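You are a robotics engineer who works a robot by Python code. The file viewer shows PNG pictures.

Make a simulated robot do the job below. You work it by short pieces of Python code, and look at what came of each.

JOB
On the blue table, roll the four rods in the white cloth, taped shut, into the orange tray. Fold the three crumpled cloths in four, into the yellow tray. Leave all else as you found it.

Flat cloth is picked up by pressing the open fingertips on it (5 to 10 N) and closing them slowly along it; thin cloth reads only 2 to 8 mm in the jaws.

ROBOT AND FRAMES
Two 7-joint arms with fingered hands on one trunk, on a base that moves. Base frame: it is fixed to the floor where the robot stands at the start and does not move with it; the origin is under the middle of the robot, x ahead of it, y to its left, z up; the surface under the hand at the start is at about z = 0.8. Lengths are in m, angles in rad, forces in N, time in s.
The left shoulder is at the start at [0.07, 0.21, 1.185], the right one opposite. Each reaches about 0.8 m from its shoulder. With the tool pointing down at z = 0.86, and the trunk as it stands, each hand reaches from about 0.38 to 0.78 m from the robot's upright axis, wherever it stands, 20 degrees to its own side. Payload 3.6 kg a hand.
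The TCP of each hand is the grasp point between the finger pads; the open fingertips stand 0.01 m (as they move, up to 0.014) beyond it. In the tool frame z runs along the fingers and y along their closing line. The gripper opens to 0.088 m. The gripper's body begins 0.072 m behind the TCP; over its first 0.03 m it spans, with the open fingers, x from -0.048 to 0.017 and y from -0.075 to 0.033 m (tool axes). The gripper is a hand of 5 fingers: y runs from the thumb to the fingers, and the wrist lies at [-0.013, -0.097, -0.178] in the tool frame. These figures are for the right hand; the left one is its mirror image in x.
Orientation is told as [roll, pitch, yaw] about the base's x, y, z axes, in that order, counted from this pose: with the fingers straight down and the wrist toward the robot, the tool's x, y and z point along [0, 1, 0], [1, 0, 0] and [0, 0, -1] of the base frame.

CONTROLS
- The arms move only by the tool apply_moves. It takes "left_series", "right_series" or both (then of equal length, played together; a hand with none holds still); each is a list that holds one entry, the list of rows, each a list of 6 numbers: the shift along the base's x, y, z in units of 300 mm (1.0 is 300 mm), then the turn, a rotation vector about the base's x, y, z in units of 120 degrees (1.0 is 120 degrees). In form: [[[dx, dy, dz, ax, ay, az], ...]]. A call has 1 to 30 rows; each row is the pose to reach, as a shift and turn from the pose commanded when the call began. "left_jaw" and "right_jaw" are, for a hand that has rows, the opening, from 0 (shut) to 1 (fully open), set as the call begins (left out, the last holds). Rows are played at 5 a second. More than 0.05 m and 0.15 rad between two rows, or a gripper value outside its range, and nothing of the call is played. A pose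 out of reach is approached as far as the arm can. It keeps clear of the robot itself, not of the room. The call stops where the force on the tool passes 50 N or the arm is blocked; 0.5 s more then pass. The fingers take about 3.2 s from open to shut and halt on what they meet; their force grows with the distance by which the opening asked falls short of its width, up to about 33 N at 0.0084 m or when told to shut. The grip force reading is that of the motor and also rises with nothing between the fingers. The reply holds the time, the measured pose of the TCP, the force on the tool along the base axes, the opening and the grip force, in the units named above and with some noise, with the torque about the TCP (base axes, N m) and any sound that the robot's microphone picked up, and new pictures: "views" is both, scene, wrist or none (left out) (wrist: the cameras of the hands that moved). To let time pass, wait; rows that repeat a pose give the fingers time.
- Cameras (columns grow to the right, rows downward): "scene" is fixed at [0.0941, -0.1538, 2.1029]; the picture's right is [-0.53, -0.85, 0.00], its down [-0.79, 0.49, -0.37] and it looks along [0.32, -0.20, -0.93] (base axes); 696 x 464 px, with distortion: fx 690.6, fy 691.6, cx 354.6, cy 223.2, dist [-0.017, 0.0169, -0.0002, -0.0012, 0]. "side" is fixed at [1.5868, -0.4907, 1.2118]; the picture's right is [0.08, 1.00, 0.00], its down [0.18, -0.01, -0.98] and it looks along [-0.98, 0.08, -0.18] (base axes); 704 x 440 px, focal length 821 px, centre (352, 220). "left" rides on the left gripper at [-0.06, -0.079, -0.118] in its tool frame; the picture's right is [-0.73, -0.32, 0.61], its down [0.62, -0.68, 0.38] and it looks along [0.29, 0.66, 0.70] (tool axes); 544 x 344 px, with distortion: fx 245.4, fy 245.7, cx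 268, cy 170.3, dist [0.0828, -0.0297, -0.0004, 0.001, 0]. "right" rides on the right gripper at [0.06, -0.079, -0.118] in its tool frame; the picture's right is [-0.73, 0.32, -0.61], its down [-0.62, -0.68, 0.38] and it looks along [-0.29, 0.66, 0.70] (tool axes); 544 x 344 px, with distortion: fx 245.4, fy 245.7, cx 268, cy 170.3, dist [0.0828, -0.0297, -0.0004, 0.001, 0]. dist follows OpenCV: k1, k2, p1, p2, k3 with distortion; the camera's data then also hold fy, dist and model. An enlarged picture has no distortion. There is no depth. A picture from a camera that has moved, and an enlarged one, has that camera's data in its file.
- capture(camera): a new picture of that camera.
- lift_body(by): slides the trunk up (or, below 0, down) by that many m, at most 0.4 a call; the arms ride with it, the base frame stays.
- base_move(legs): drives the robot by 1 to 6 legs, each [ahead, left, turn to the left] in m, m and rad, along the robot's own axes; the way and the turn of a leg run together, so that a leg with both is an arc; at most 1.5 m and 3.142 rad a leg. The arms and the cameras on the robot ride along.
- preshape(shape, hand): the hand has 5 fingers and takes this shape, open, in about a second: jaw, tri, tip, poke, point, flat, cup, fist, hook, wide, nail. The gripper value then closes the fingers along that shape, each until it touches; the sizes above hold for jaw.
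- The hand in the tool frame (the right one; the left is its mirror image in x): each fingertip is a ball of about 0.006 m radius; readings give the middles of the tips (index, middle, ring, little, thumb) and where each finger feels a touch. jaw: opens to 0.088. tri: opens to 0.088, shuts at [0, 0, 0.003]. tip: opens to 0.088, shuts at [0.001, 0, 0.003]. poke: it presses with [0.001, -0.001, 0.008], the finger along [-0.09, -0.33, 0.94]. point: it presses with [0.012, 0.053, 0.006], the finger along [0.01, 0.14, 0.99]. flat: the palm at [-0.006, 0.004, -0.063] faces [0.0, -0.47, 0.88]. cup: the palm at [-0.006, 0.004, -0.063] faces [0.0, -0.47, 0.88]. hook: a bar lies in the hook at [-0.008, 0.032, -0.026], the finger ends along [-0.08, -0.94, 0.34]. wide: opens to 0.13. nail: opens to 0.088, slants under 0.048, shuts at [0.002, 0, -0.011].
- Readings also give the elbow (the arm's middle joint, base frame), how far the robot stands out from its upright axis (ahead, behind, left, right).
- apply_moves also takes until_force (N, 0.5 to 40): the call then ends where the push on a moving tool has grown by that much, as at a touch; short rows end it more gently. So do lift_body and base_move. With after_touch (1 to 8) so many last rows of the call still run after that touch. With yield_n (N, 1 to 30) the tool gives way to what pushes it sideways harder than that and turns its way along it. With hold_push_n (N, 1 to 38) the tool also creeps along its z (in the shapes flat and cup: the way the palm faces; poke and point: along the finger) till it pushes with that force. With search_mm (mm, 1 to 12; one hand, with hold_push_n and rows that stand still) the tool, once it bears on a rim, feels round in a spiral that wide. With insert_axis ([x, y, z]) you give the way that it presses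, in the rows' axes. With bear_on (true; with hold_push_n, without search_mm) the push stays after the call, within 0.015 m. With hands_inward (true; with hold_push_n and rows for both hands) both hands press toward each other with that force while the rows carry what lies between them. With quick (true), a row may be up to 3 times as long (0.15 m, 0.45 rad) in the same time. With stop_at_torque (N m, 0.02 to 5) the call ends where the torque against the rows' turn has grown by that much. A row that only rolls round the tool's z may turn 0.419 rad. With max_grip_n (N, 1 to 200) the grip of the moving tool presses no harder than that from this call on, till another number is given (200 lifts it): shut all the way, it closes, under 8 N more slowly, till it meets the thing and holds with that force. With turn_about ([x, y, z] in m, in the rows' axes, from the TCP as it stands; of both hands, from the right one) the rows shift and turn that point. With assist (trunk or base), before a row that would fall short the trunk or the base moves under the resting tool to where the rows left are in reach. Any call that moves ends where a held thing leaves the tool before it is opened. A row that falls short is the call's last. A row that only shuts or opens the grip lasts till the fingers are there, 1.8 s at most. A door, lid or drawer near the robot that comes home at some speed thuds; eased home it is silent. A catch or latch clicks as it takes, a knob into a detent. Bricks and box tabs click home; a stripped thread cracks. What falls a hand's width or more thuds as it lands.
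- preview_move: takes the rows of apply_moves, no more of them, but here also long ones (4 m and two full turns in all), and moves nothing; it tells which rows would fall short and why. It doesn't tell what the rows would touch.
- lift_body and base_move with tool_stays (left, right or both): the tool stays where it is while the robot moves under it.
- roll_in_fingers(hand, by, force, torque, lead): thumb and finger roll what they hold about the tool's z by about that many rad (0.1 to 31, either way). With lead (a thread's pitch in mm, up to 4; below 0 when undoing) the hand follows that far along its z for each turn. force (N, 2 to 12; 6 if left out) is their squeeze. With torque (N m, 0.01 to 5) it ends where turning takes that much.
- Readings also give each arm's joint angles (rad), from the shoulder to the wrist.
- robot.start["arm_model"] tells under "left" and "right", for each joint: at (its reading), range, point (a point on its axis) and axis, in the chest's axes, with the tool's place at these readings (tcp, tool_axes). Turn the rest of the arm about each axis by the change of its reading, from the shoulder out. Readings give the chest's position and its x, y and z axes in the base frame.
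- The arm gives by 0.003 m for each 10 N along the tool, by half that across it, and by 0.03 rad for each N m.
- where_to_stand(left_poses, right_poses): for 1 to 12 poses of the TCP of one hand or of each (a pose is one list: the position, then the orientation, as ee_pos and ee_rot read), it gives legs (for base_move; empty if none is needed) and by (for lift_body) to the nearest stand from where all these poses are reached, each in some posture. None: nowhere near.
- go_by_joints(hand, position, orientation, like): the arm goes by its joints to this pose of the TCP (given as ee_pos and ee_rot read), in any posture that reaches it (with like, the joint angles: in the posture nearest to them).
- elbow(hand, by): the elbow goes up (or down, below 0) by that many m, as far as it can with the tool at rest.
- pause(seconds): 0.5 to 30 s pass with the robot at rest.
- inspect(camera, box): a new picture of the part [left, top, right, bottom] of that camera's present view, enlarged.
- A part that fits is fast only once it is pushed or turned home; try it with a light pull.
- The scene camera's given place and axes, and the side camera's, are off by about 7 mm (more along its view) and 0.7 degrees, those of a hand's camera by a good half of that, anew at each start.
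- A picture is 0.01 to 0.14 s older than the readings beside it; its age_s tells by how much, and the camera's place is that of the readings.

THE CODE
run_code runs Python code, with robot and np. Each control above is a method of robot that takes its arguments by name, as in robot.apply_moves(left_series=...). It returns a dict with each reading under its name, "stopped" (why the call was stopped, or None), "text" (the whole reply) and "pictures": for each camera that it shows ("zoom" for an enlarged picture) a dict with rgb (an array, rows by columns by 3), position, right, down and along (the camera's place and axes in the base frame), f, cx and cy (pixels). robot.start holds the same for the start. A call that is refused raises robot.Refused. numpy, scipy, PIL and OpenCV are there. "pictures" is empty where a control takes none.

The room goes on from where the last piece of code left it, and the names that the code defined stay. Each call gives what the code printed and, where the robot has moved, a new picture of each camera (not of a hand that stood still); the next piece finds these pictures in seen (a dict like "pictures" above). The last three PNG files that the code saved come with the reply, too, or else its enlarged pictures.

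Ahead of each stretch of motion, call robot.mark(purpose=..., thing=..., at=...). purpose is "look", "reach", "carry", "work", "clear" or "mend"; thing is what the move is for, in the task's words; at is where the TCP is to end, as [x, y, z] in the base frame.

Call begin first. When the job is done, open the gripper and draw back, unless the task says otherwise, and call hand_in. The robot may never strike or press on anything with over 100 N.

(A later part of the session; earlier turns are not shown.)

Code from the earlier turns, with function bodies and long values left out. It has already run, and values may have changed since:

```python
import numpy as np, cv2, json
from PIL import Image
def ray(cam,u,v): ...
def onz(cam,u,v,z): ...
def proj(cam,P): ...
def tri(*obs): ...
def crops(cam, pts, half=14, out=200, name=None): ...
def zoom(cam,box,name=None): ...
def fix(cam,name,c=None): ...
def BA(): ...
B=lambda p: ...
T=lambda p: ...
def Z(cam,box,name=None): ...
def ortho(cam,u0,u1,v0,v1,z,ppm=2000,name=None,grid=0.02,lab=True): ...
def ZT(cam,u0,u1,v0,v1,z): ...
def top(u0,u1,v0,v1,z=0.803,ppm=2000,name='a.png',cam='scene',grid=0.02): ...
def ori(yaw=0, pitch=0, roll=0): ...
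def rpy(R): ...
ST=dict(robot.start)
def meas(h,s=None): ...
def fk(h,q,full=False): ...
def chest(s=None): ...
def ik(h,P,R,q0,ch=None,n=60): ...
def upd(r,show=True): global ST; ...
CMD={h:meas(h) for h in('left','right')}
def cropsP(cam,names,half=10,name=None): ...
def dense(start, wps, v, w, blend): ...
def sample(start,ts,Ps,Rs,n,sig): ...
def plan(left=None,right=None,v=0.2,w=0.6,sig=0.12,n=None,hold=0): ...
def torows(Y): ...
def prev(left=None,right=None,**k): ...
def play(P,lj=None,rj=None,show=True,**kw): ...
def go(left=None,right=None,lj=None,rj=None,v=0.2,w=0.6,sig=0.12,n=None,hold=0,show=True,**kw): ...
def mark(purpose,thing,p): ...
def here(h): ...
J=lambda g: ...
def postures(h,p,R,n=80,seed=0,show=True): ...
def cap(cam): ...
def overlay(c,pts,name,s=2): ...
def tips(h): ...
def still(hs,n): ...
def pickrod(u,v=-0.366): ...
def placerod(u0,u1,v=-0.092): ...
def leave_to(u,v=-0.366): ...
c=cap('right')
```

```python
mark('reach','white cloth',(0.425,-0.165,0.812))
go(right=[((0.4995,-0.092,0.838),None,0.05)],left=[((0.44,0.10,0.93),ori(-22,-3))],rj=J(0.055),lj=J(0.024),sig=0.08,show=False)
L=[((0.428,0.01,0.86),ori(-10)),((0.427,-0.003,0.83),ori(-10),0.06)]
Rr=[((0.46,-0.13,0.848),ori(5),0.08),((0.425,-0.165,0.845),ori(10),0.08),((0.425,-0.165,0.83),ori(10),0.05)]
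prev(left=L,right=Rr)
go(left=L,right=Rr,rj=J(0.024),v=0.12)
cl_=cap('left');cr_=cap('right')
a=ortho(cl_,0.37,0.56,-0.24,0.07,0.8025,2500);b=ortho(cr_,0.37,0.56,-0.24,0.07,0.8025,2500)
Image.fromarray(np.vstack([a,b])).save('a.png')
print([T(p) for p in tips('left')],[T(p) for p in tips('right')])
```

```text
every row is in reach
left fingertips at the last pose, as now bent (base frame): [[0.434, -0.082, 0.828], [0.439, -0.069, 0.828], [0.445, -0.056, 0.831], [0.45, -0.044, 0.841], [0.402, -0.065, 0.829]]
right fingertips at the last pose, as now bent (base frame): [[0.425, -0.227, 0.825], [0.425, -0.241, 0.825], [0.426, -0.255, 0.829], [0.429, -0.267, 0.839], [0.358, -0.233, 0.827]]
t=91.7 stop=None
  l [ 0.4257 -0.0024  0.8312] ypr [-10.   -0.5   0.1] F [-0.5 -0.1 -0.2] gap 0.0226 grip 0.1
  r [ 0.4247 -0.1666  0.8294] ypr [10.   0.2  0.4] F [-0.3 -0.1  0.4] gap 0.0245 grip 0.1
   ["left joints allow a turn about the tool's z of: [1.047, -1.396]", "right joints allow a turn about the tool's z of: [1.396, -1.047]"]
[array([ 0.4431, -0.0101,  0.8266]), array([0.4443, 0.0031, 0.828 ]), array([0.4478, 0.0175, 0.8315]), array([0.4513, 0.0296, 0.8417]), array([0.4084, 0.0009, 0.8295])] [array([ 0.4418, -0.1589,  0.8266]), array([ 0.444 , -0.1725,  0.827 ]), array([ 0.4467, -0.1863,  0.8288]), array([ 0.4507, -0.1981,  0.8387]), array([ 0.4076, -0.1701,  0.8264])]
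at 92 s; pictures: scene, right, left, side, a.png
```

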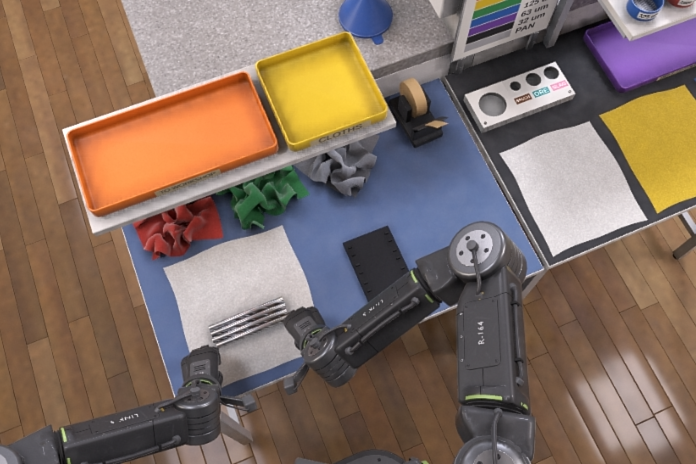

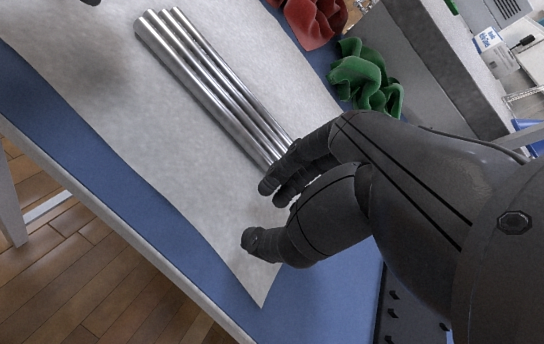

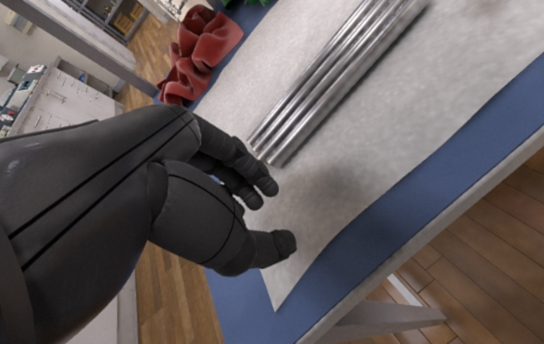

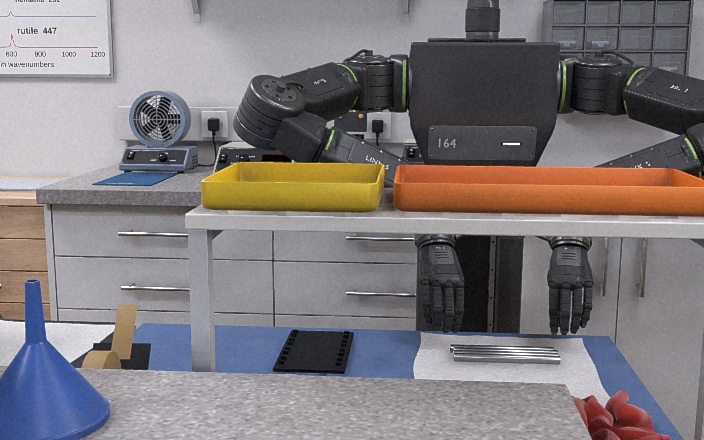

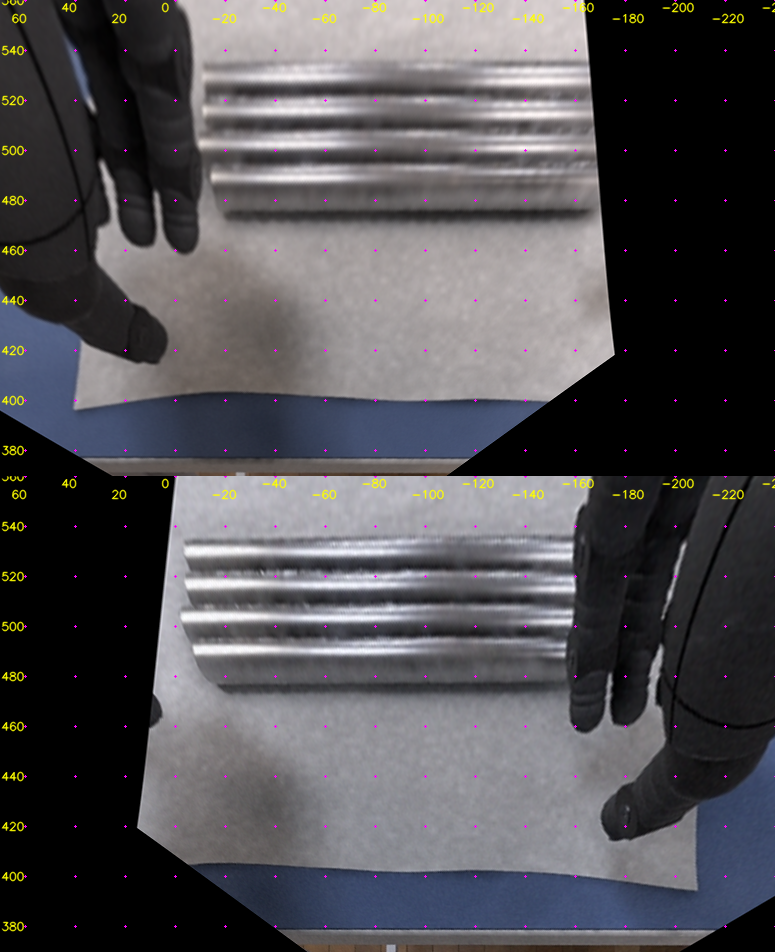

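```python
go(left=[((0.427,-0.003,0.8125),None,0.04)],right=[((0.425,-0.166,0.8125),None,0.04)],sig=0.08,show=False)
r=play(still(['left','right'],3),hold_push_n=6)
def shift(d,n,hold=0):
    Y=np.zeros((n+hold,6));Y[:n,:3]=np.outer(np.arange(1,n+1)/n,d);Y[n:,:3]=d;return Y
yl=CMD['left'][1][:,1];yr=CMD['right'][1][:,1]
r=play({'left':shift(yl*0.011,7,2),'right':shift(yr*0.011,7,2)},lj=0,rj=0,hold_push_n=6,max_grip_n=7)
print(ST['left_fingertips'],ST['right_fingertips'])
Z('right',[170,130,350,320],'a.png');Z('left',[190,130,370,320],'b.png');Z('side',[400,290,620,400],'c.png');
```

```text
t=93.8 stop=None
  l [ 0.4252 -0.0023  0.8104] ypr [-10.   -0.5   0. ] F [-0.7  0.8  7.6] gap 0.0230 grip 0.1
  r [ 0.4244 -0.1669  0.8101] ypr [10.   0.   0.4] F [ 1.2 -0.3  7.6] gap 0.0250 grip 0.0
   ["left joints allow a turn about the tool's z of: [1.047, -1.222]", "right joints allow a turn about the tool's z of: [1.396, -1.047]"]
t=96.2 stop=None
  l [ 0.4361 -0.0041  0.8094] ypr [-10.   -0.5   0.1] F [-0.  -0.6  4.3] gap 0.0000 grip 6.9
  r [ 0.435  -0.1645  0.8097] ypr [10.2  0.   0.2] F [0.6 1.6 4.1] gap 0.0026 grip 7.2
   ["left joints allow a turn about the tool's z of: [1.047, -1.396]", "right joints allow a turn about the tool's z of: [1.396, -1.047]"]
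[[-0.0064, -0.0008, 0.0027], [0.0088, -0.0024, 0.0022], [0.023, -0.0026, 0.0002], [0.0356, 0.0, -0.0102], [-0.0002, -0.0072, 0.0013]] [[0.0044, 0.0047, 0.0033], [-0.0089, 0.0009, 0.0036], [-0.0231, -0.0006, 0.0007], [-0.0361, 0.0012, -0.0098], [0.0009, -0.0067, 0.0011]]
at 97 s; pictures: scene, right, left, side, a.png, b.png, c.png
```

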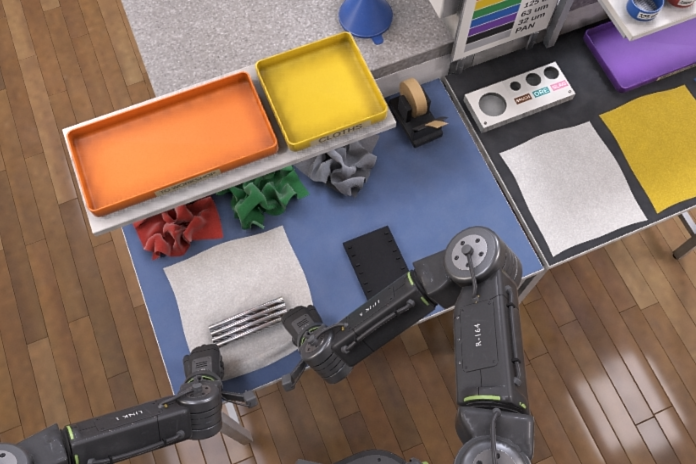

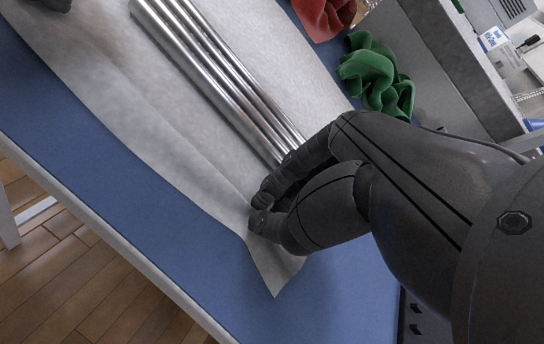

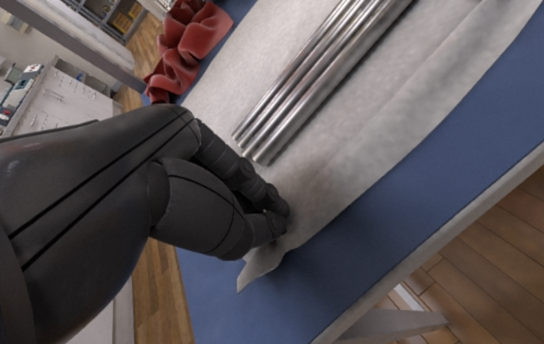

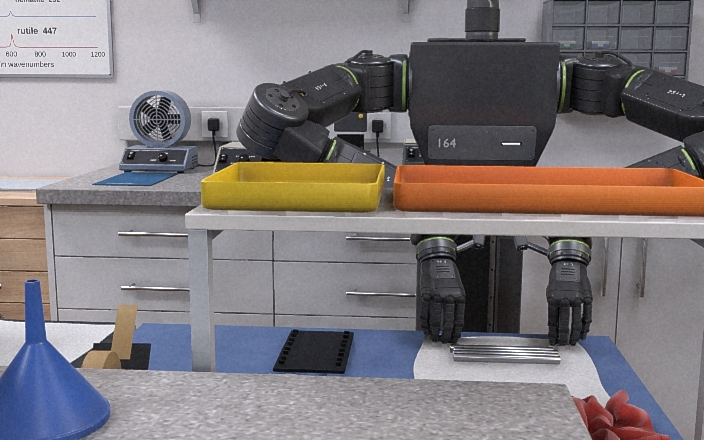

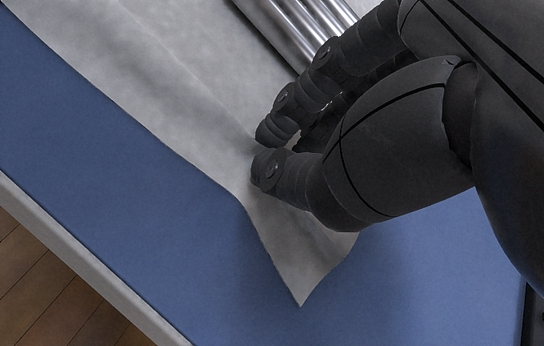

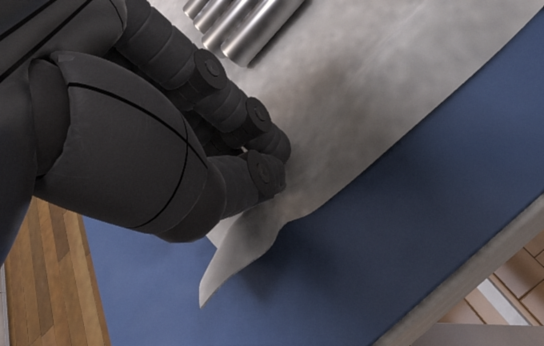

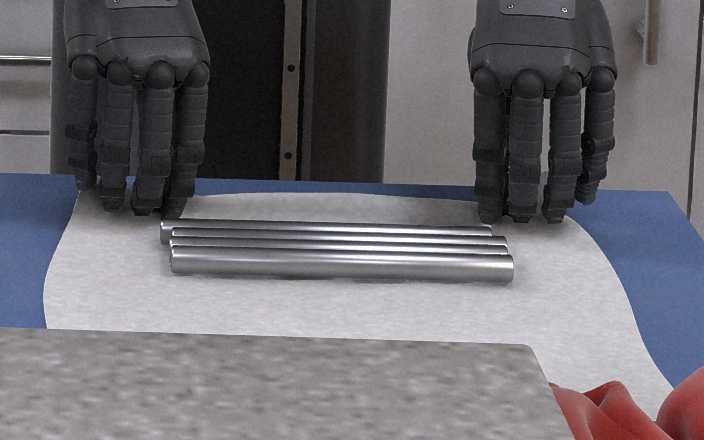

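```python
mark('work','white cloth',(0.52,-0.165,0.83))
pl=here('left');pr=here('right')
go(left=[(pl+[0.004,0,0.02],None,0.03)],right=[(pr+[0.004,0,0.02],None,0.03)],sig=0.1)
print(ST['left_fingertips'],ST['right_fingertips'])
Z('right',[170,130,350,320],'a.png');Z('left',[190,130,370,320],'b.png');Z('side',[400,290,620,400],'c.png');
```

```text
t=98.1 stop=stopped in row 5 (left hand): the held thing left the tool; the commanded pose is now the measured one
  l [ 0.44   -0.0041  0.827 ] ypr [-10.   -0.5   0.1] F [-0.6 -0.9 -0.7] gap 0.0000 grip 6.2
  r [ 0.4393 -0.165   0.8269] ypr [10.1  0.1  0.2] F [-0.1  0.2 -0.3] gap 0.0005 grip 7.3
   ["left joints allow a turn about the tool's z of: [1.047, -1.396]", "right joints allow a turn about the tool's z of: [1.571, -1.047]", 'stopped in row 5 (left hand): the held thing left the tool; the commanded pose is now the measured one']
[[-0.0062, 0.001, 0.0037], [0.0088, -0.0024, 0.0022], [0.0232, 0.0004, -0.0003], [0.036, 0.0017, -0.009], [0.0001, -0.0041, 0.0005]] [[0.0054, 0.0043, 0.0026], [-0.0087, -0.0001, 0.0033], [-0.0231, -0.0006, 0.0007], [-0.0361, 0.0012, -0.0098], [0.0011, -0.007, 0.0016]]
at 98 s; pictures: scene, right, left, side, a.png, b.png, c.png
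```

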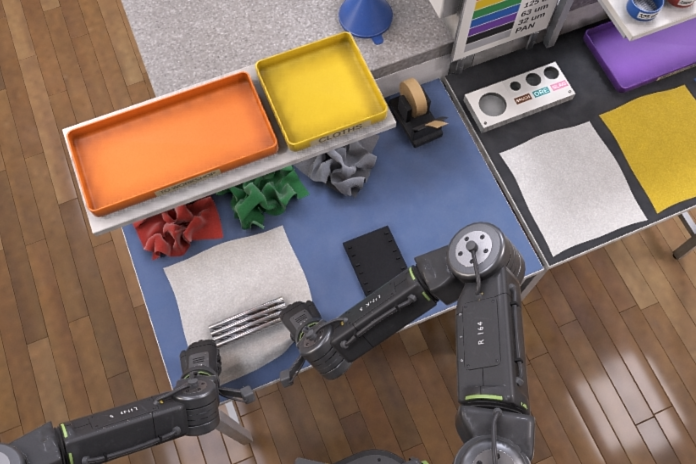

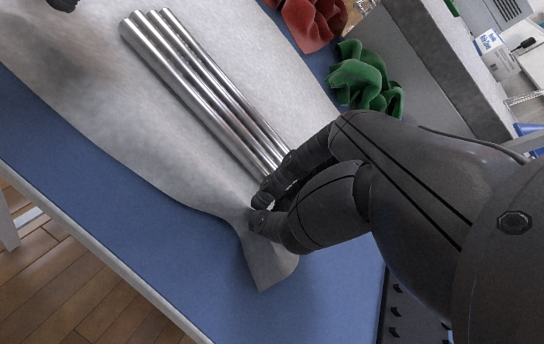

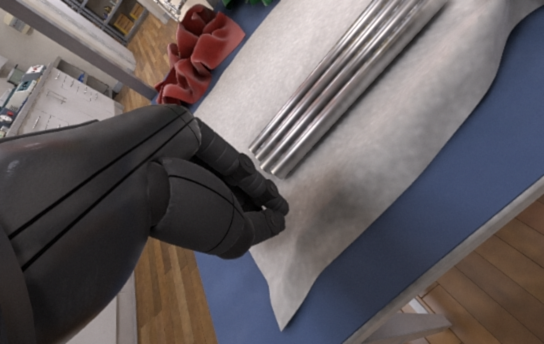

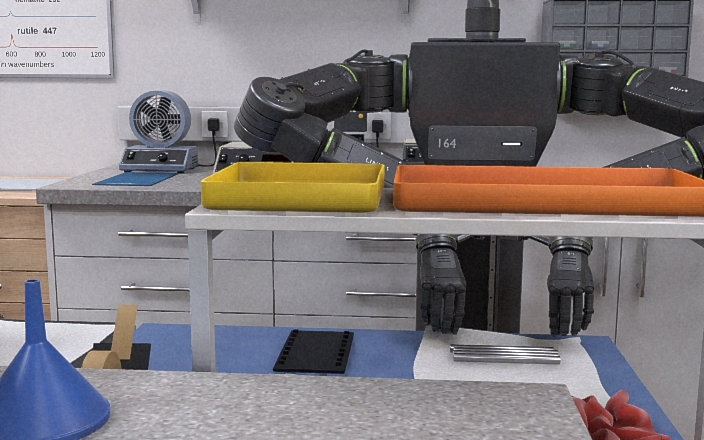

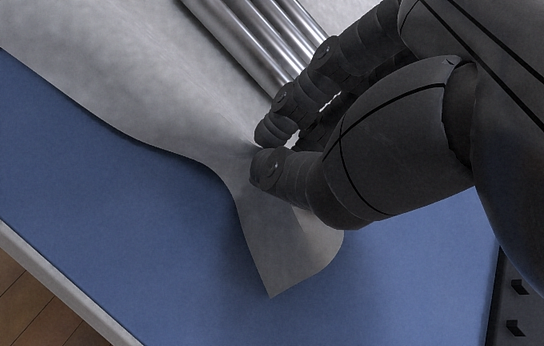

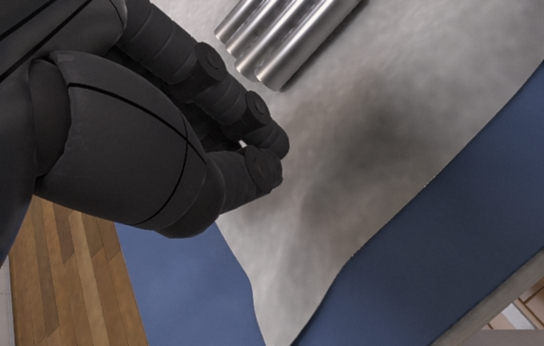

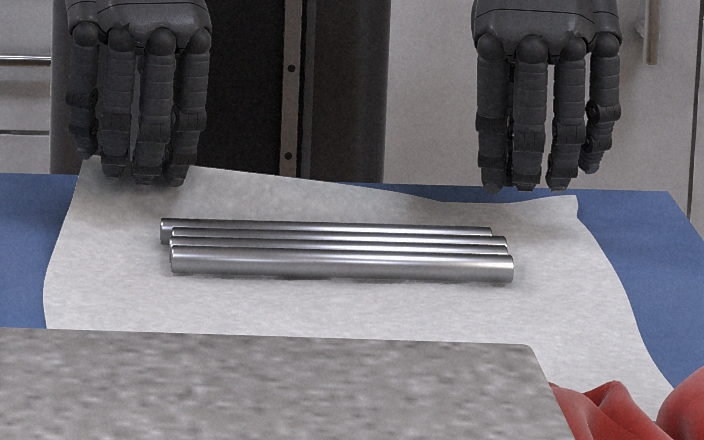

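```python
cl_=cap('left');cr_=cap('right')
a=ortho(cl_,0.37,0.56,-0.24,0.07,0.804,2500);b=ortho(cr_,0.37,0.56,-0.24,0.07,0.804,2500)
Image.fromarray(np.vstack([a,b])).save('a.png')
Z('right',[320,20,430,130],'b.png');Z('left',[140,0,260,110],'c.png');
```

```text
at 98 s; pictures: a.png, b.png, c.png
```

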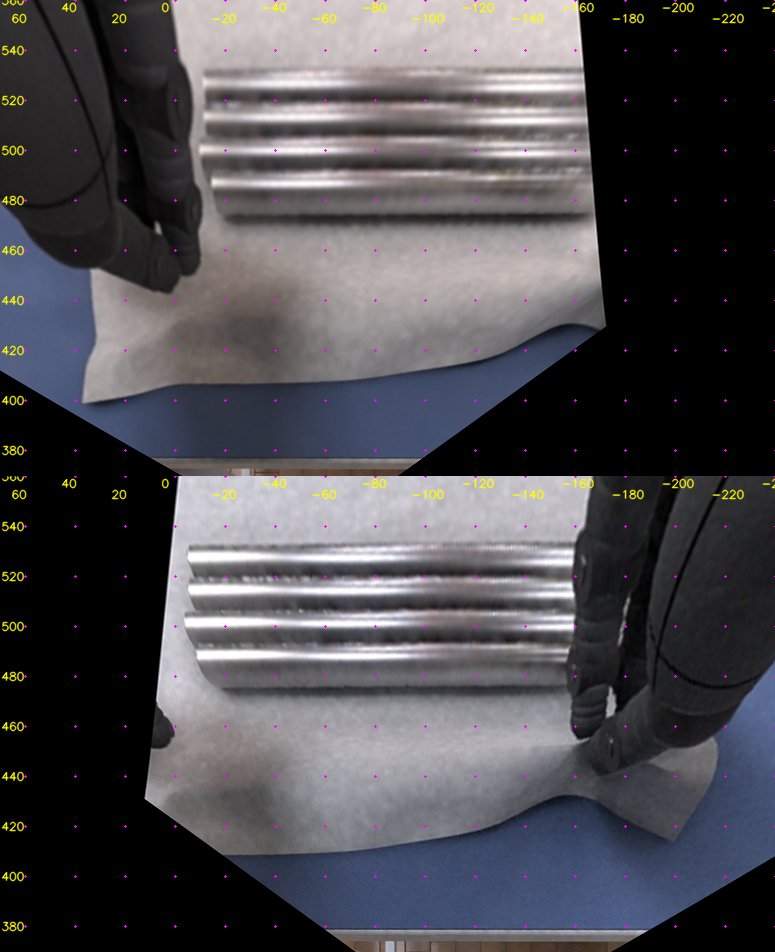

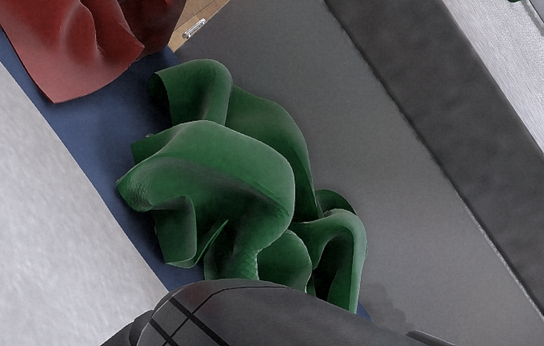

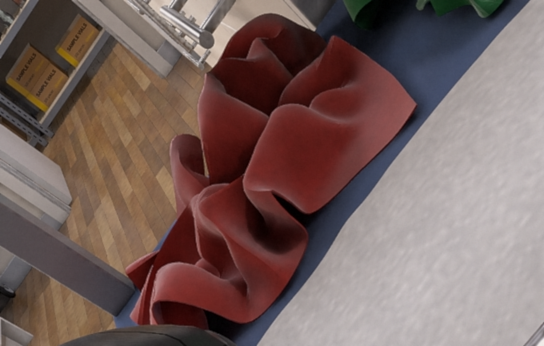

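```python
mark('mend','white cloth',(0.448,0.002,0.81))
go(left=[((0.436,0.004,0.822),ori(-10,-4),0.01)],lj=J(0.038),sig=0.08,show=False)
go(left=[((0.436,0.004,0.812),None,0.03)],sig=0.06,show=False)
r=play(still(['left'],3),hold_push_n=8)
yl=CMD['left'][1][:,1].copy();yl[2]=0
r=play({'left':shift(yl*0.016,9,2)},lj=0,hold_push_n=8,max_grip_n=7.5)
print(ST['left_fingertips'])
Z('left',[190,130,370,320],'b.png');Z('side',[400,290,620,400],'c.png');
```

```text
t=102.0 stop=None
  l [0.4358 0.0037 0.8118] ypr [-10.1  -4.1   0.2] F [-1.5  1.8  6.7] gap 0.0386 grip 0.0
  r [ 0.4391 -0.1649  0.8267] ypr [10.1  0.1  0.1] F [-0.2  0.2 -0.3] gap 0.0005 grip 7.1
   ["left joints allow a turn about the tool's z of: [1.047, -1.222]", 'left_touch: [-, -, -, -, [-0.0021, -0.0291, 0.0098]]']
t=104.6 stop=None
  l [0.4518 0.0012 0.8107] ypr [-10.   -4.2   0.2] F [-3.3  0.8  4.6] gap 0.0003 grip 8.0
  r [ 0.4391 -0.165   0.8269] ypr [10.1  0.1  0.2] F [-0.2  0.3 -0.3] gap 0.0005 grip 7.2
   ["left joints allow a turn about the tool's z of: [1.047, -0.349]", 'left_touch: [-, -, -, -, [-0.0025, -0.0168, 0.0082]]']
[[-0.0054, -0.0047, 0.0006], [0.0079, -0.0046, 0.0025], [0.0224, -0.0004, 0.0], [0.0362, 0.0005, -0.0103], [-0.0005, -0.0143, 0.0022]]
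at 105 s; pictures: scene, left, side, b.png, c.png
```

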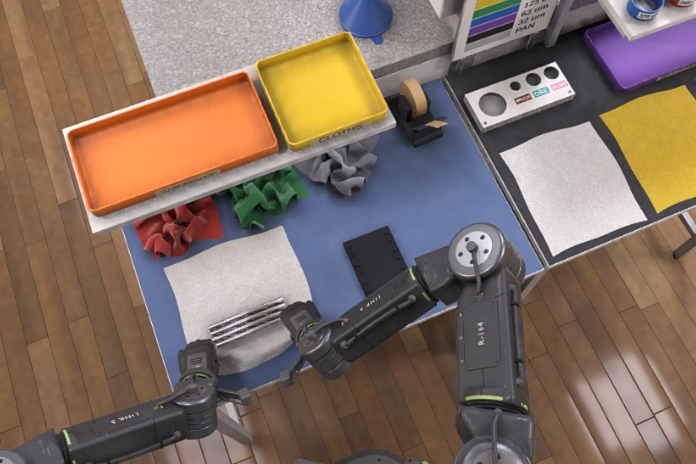

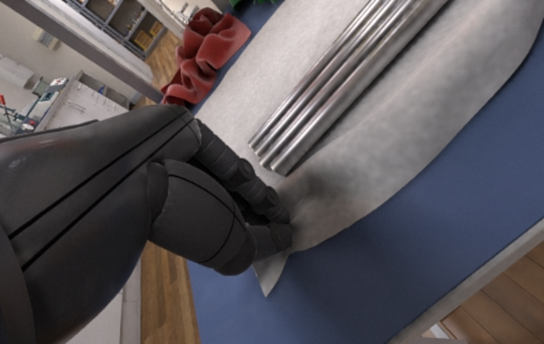

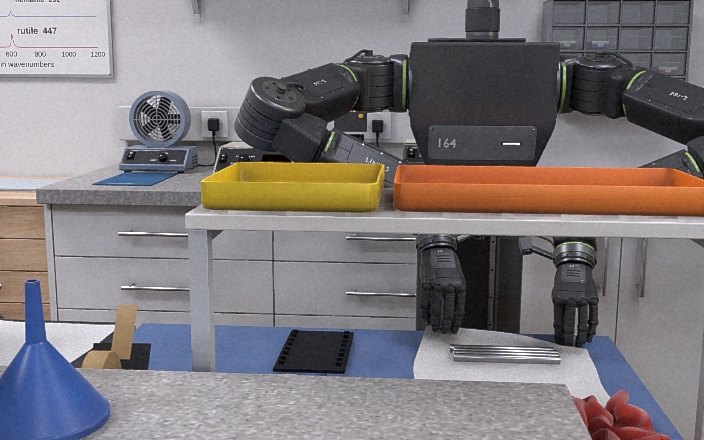

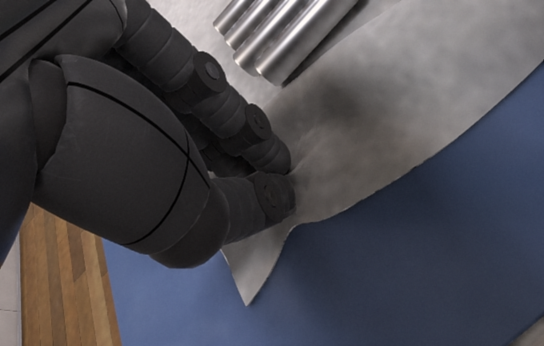

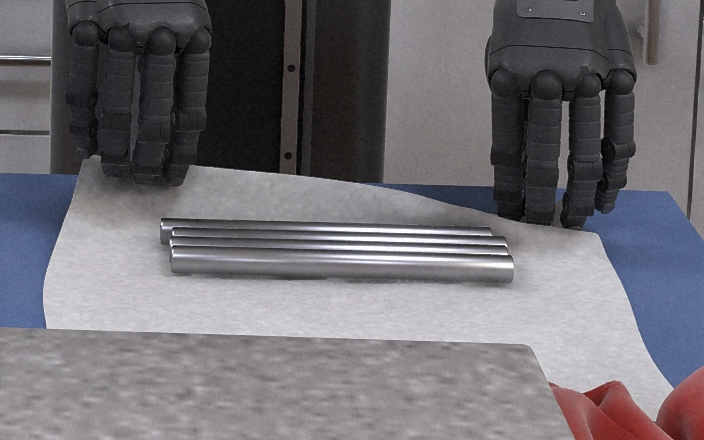

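```python
mark('work','white cloth',(0.52,0.0,0.83))
pl=here('left')
go(left=[(pl+[0.003,0,0.018],None,0.025)],sig=0.1)
print(ST['left_fingertips'])
Z('left',[190,130,370,320],'b.png');Z('side',[400,290,620,400],'c.png');
```

```text
t=106.3 stop=None
  l [0.4548 0.001  0.8265] ypr [-10.   -4.4   0.2] F [-0.4 -0.1 -1.4] gap 0.0000 grip 7.2
  r [ 0.4393 -0.1651  0.8268] ypr [10.1  0.2  0.2] F [-0.2  0.1 -0.4] gap 0.0005 grip 7.2
   ["left joints allow a turn about the tool's z of: [1.047, -1.396]"]
[[-0.0046, -0.0039, 0.0012], [0.0088, -0.0033, 0.0027], [0.0224, -0.0004, 0.0], [0.0362, 0.0005, -0.0103], [0.0003, -0.0116, 0.0026]]
at 106 s; pictures: scene, left, side, b.png, c.png
```

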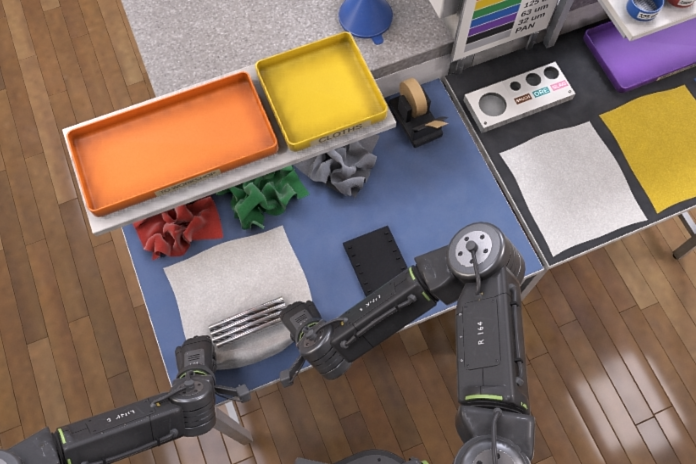

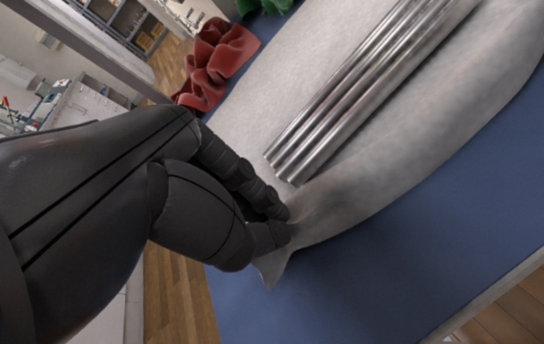

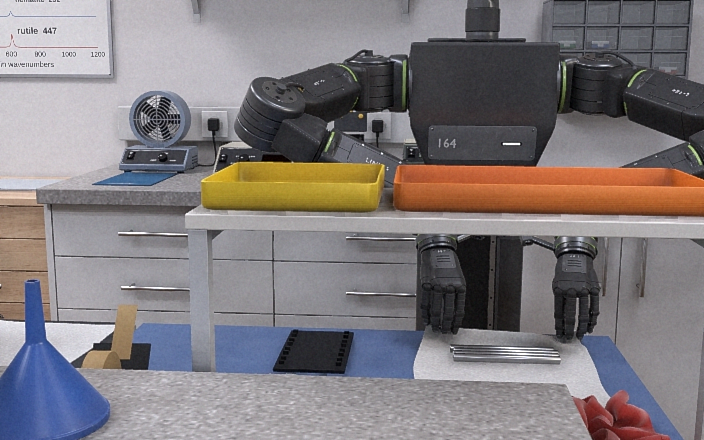

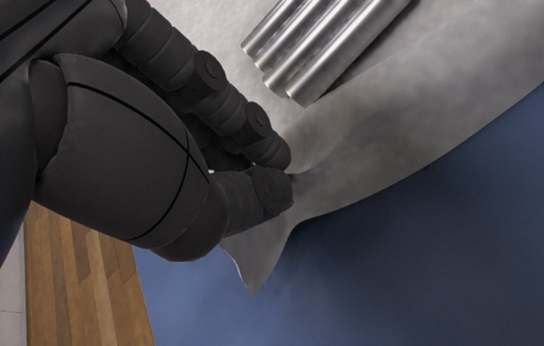

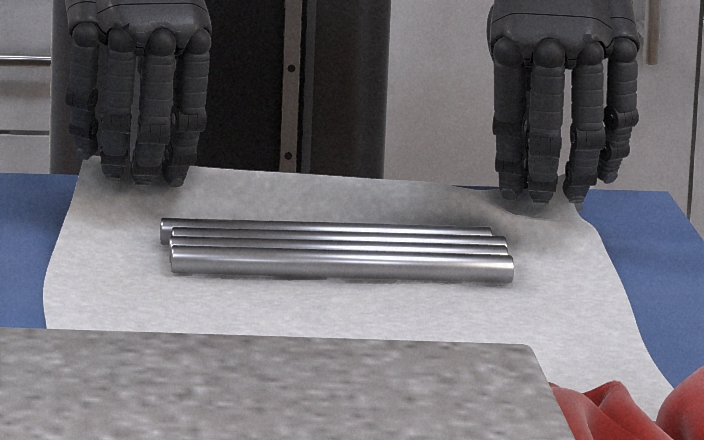

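```python
L=[((0.468,0.001,0.839),ori(-10,0)),((0.487,0.001,0.840),ori(-10,5)),((0.505,0.001,0.832),ori(-10,10))]
Rr=[((0.460,-0.165,0.840),ori(10,0)),((0.483,-0.165,0.842),ori(10,5)),((0.505,-0.165,0.832),ori(10,10))]
go(left=L,right=Rr,v=0.04,sig=0.12)
Z('right',[100,20,350,320],'a.png');Z('left',[190,20,440,320],'b.png');Z('side',[400,290,620,400],'c.png');
```

```text
t=109.0 stop=None
  l [0.5057 0.0008 0.8304] ypr [-9.9  9.5  0.1] F [-1.1 -0.1  0.5] gap 0.0000 grip 8.1
  r [ 0.5047 -0.1646  0.8318] ypr [10.1 10.1  0.3] F [-0.3 -0.7 -0.2] gap 0.0003 grip 6.9
   ["left joints allow a turn about the tool's z of: [0.524, -1.745]", "right joints allow a turn about the tool's z of: [1.571, -0.524]"]
at 109 s; pictures: scene, right, left, side, a.png, b.png, c.png
```

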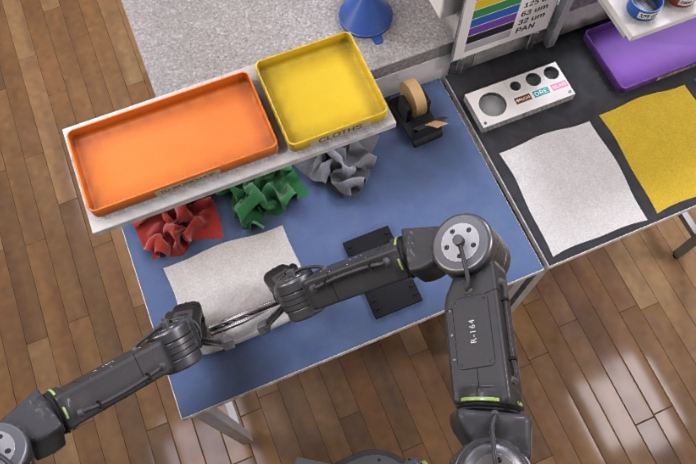

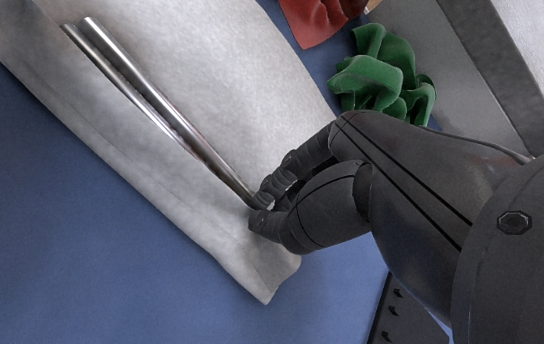

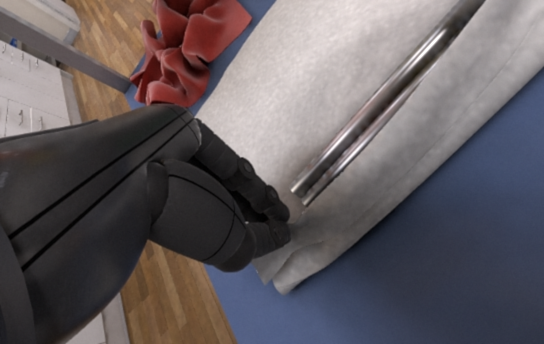

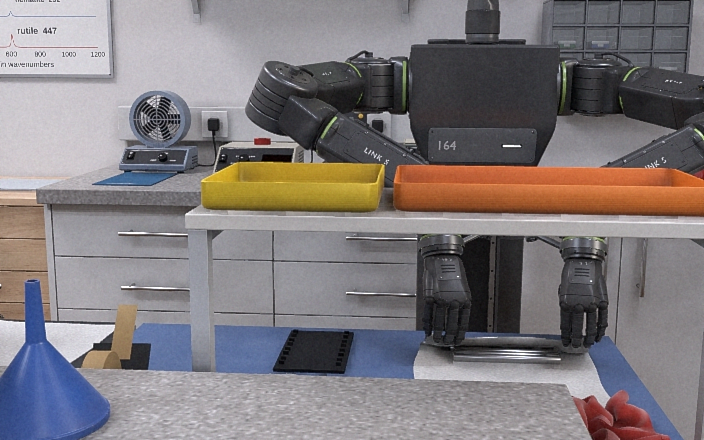

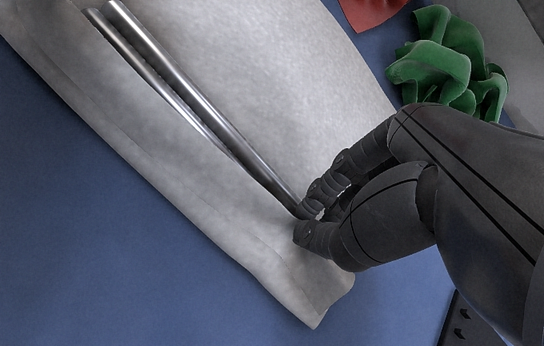

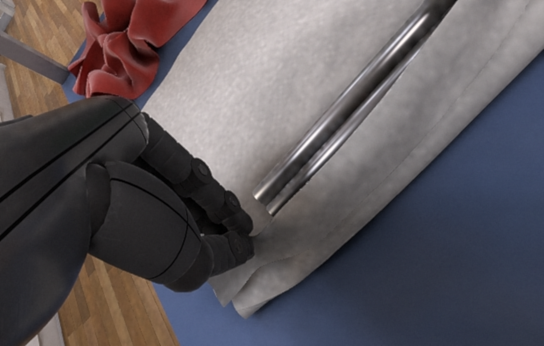

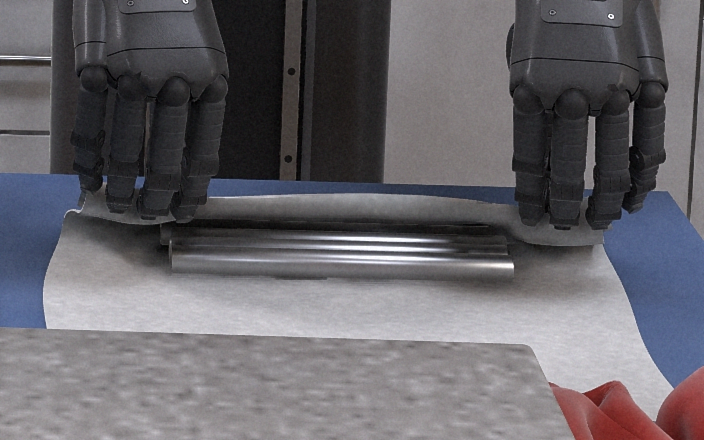

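```python
cl_=cap('left');cr_=cap('right')
a=ortho(cl_,0.43,0.57,-0.24,0.07,0.818,3000);b=ortho(cr_,0.43,0.57,-0.24,0.07,0.818,3000)
Image.fromarray(np.vstack([a,b])).save('a.png')
top(0.42,0.58,-0.24,0.07,0.815,3000,'b.png')
Z('right',[200,190,320,320],'c.png');
```

```text
at 109 s; pictures: a.png, b.png, c.png
```

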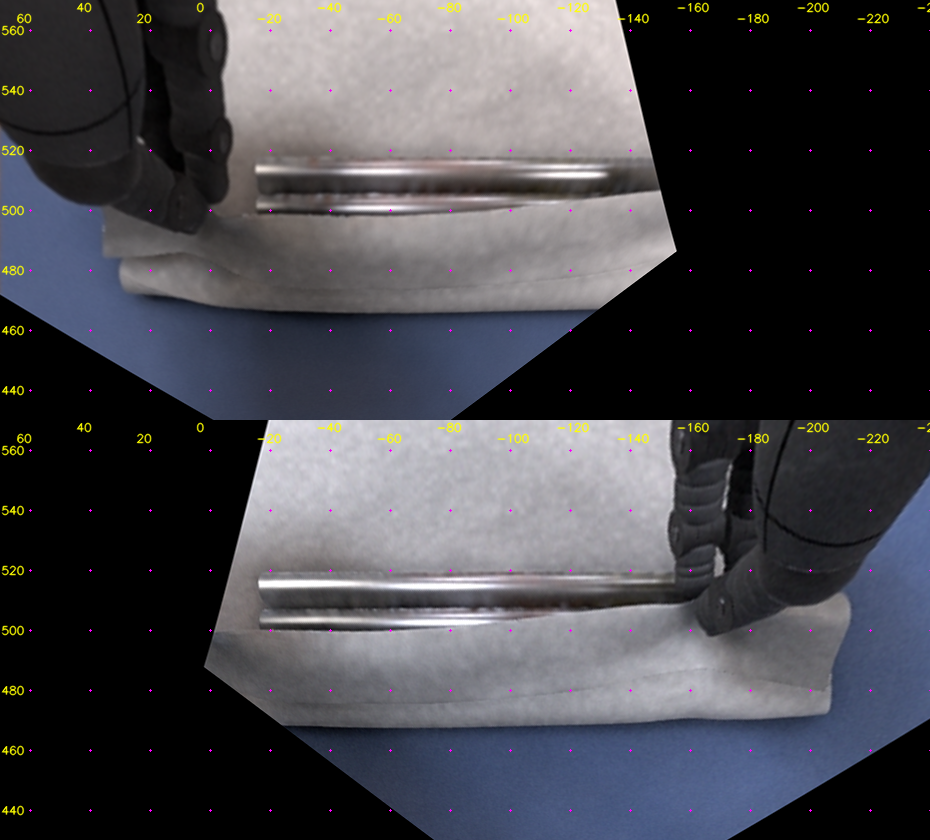

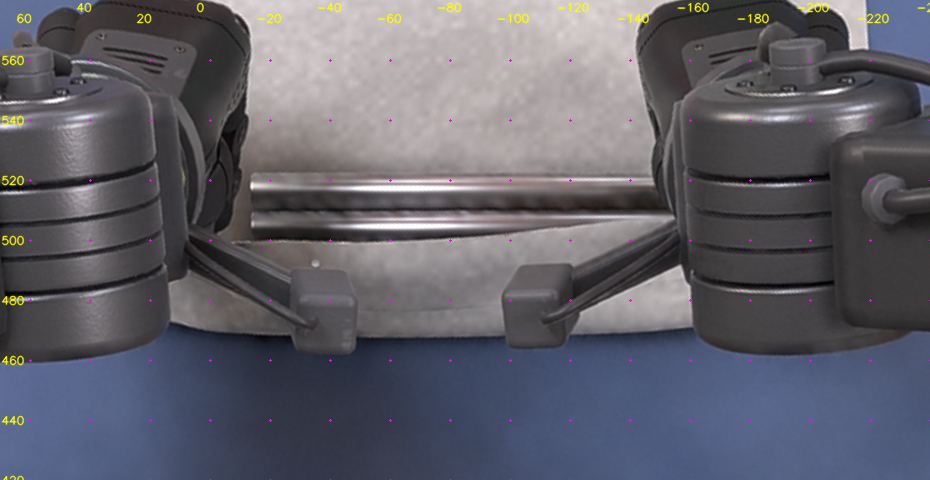

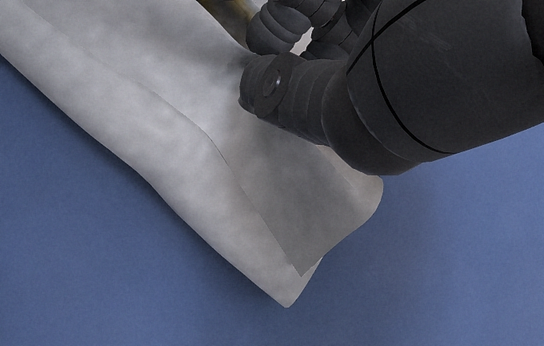

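```python
go(left=[((0.521,0.001,0.826),ori(-10,15))],right=[((0.516,-0.165,0.829),ori(10,15))],v=0.025,sig=0.1)
cl_=cap('left');cr_=cap('right')
a=ortho(cl_,0.43,0.57,-0.24,0.07,0.818,3000);b=ortho(cr_,0.43,0.57,-0.24,0.07,0.818,3000)
Image.fromarray(np.vstack([a,b])).save('a.png')
Z('side',[400,290,620,400],'c.png');
```

```text
t=110.4 stop=None
  l [0.5215 0.0007 0.8239] ypr [-9.9 14.6  0.1] F [-0.7  0.2 -0.6] gap 0.0000 grip 7.1
  r [ 0.5164 -0.165   0.8287] ypr [10.2 15.1  0.1] F [-0.6 -0.4 -0.3] gap 0.0003 grip 7.5
   ["left joints allow a turn about the tool's z of: [1.745, -1.571]", "right joints allow a turn about the tool's z of: [1.396, -1.92]"]
at 110 s; pictures: scene, right, left, side, a.png, c.png
```

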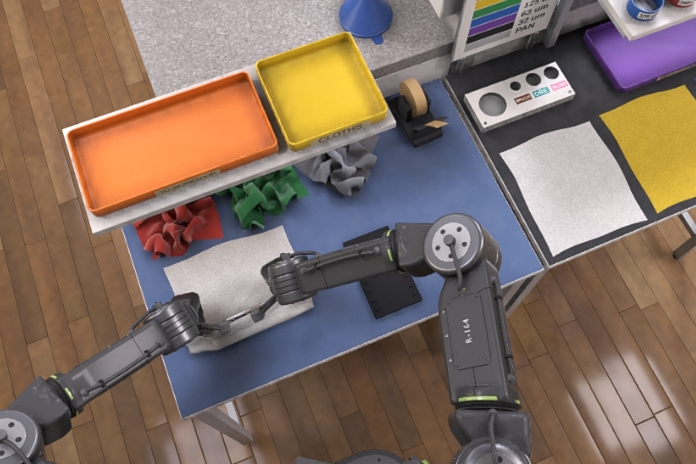

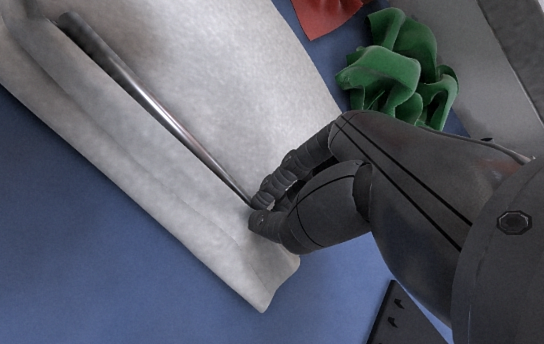

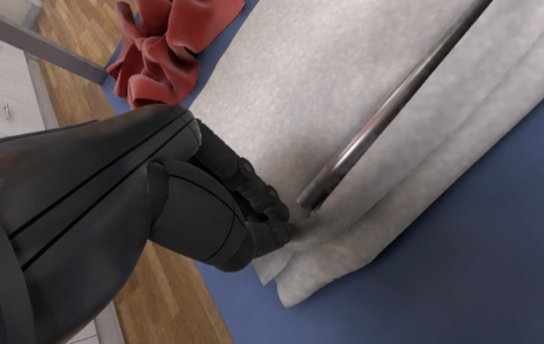

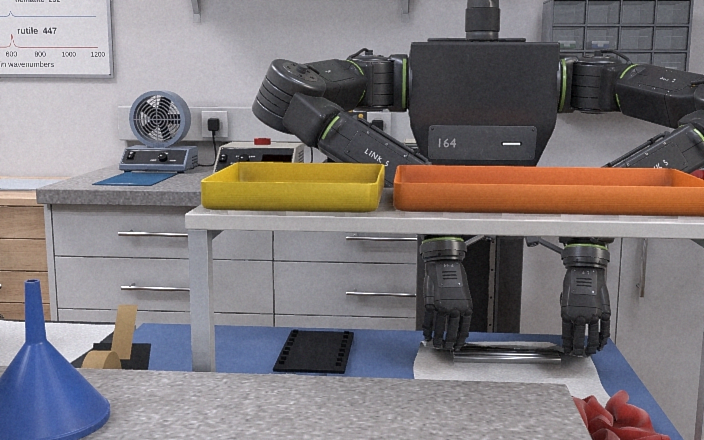

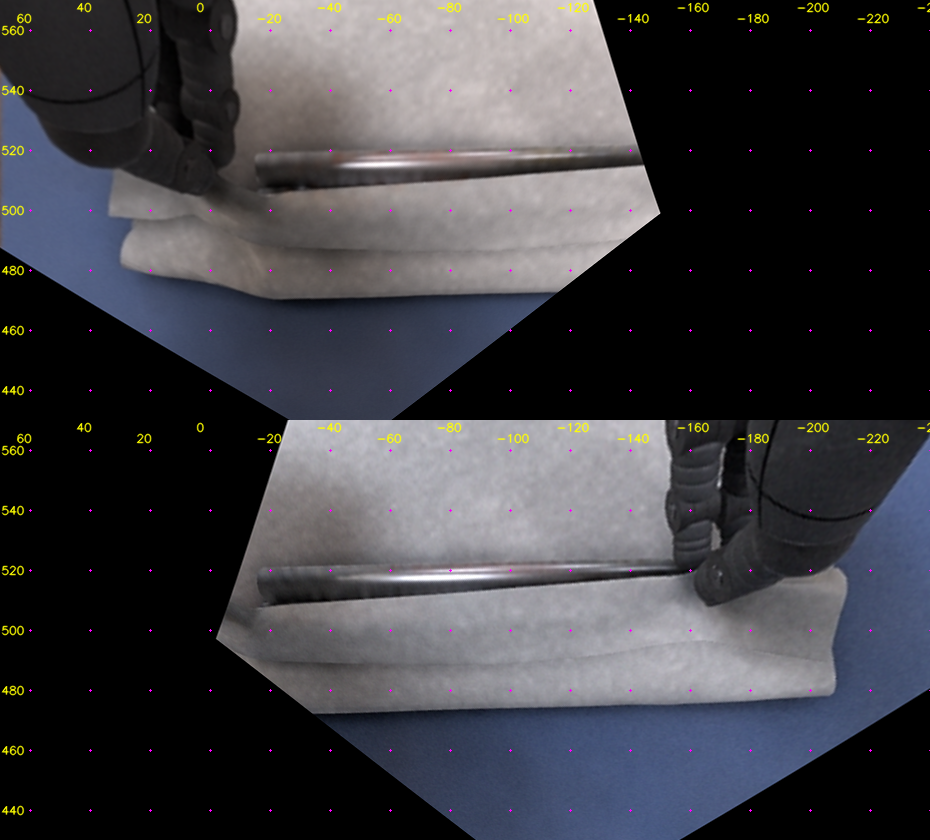

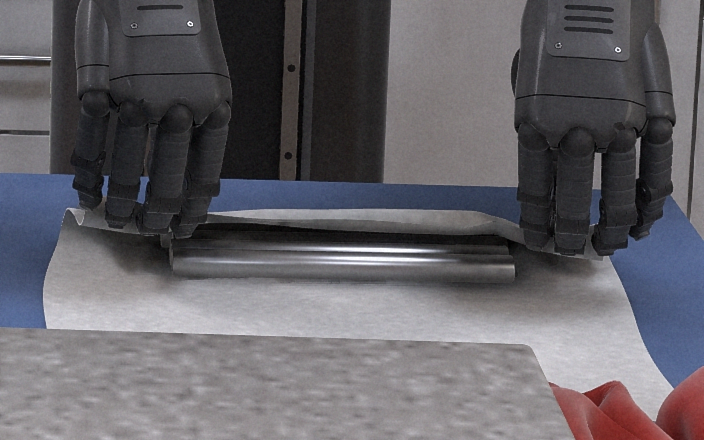

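```python
mark('clear','white cloth',(0.56,-0.165,0.86))
go(left=[((0.523,0.001,0.828),ori(-10,13),0.007),((0.535,0.001,0.855),ori(-10,5),0.05),((0.575,-0.005,0.865),ori(-10,-5),0.08)],
   right=[((0.518,-0.165,0.832),ori(10,13),0.007),((0.53,-0.165,0.857),ori(10,5),0.05),((0.575,-0.172,0.865),ori(10,-5),0.08)],lj=J(0.04),rj=J(0.04),sig=0.1)
top(0.40,0.70,-0.26,0.08,0.815,2500,'b.png')
Z('side',[400,290,620,400],'c.png');
```

```text
t=112.9 stop=None
  l [ 0.5752 -0.0047  0.8631] ypr [-10.   -5.4   0.1] F [-1.   0.4 -0.1] gap 0.0389 grip 0.1
  r [ 0.575 -0.172  0.865] ypr [10.3 -4.8  0.2] F [-0.3  0.1 -0.5] gap 0.0399 grip 0.0
   ["left joints allow a turn about the tool's z of: [0.698, -1.92]", "right joints allow a turn about the tool's z of: [1.92, -0.698]"]
at 113 s; pictures: scene, right, left, side, b.png, c.png
```

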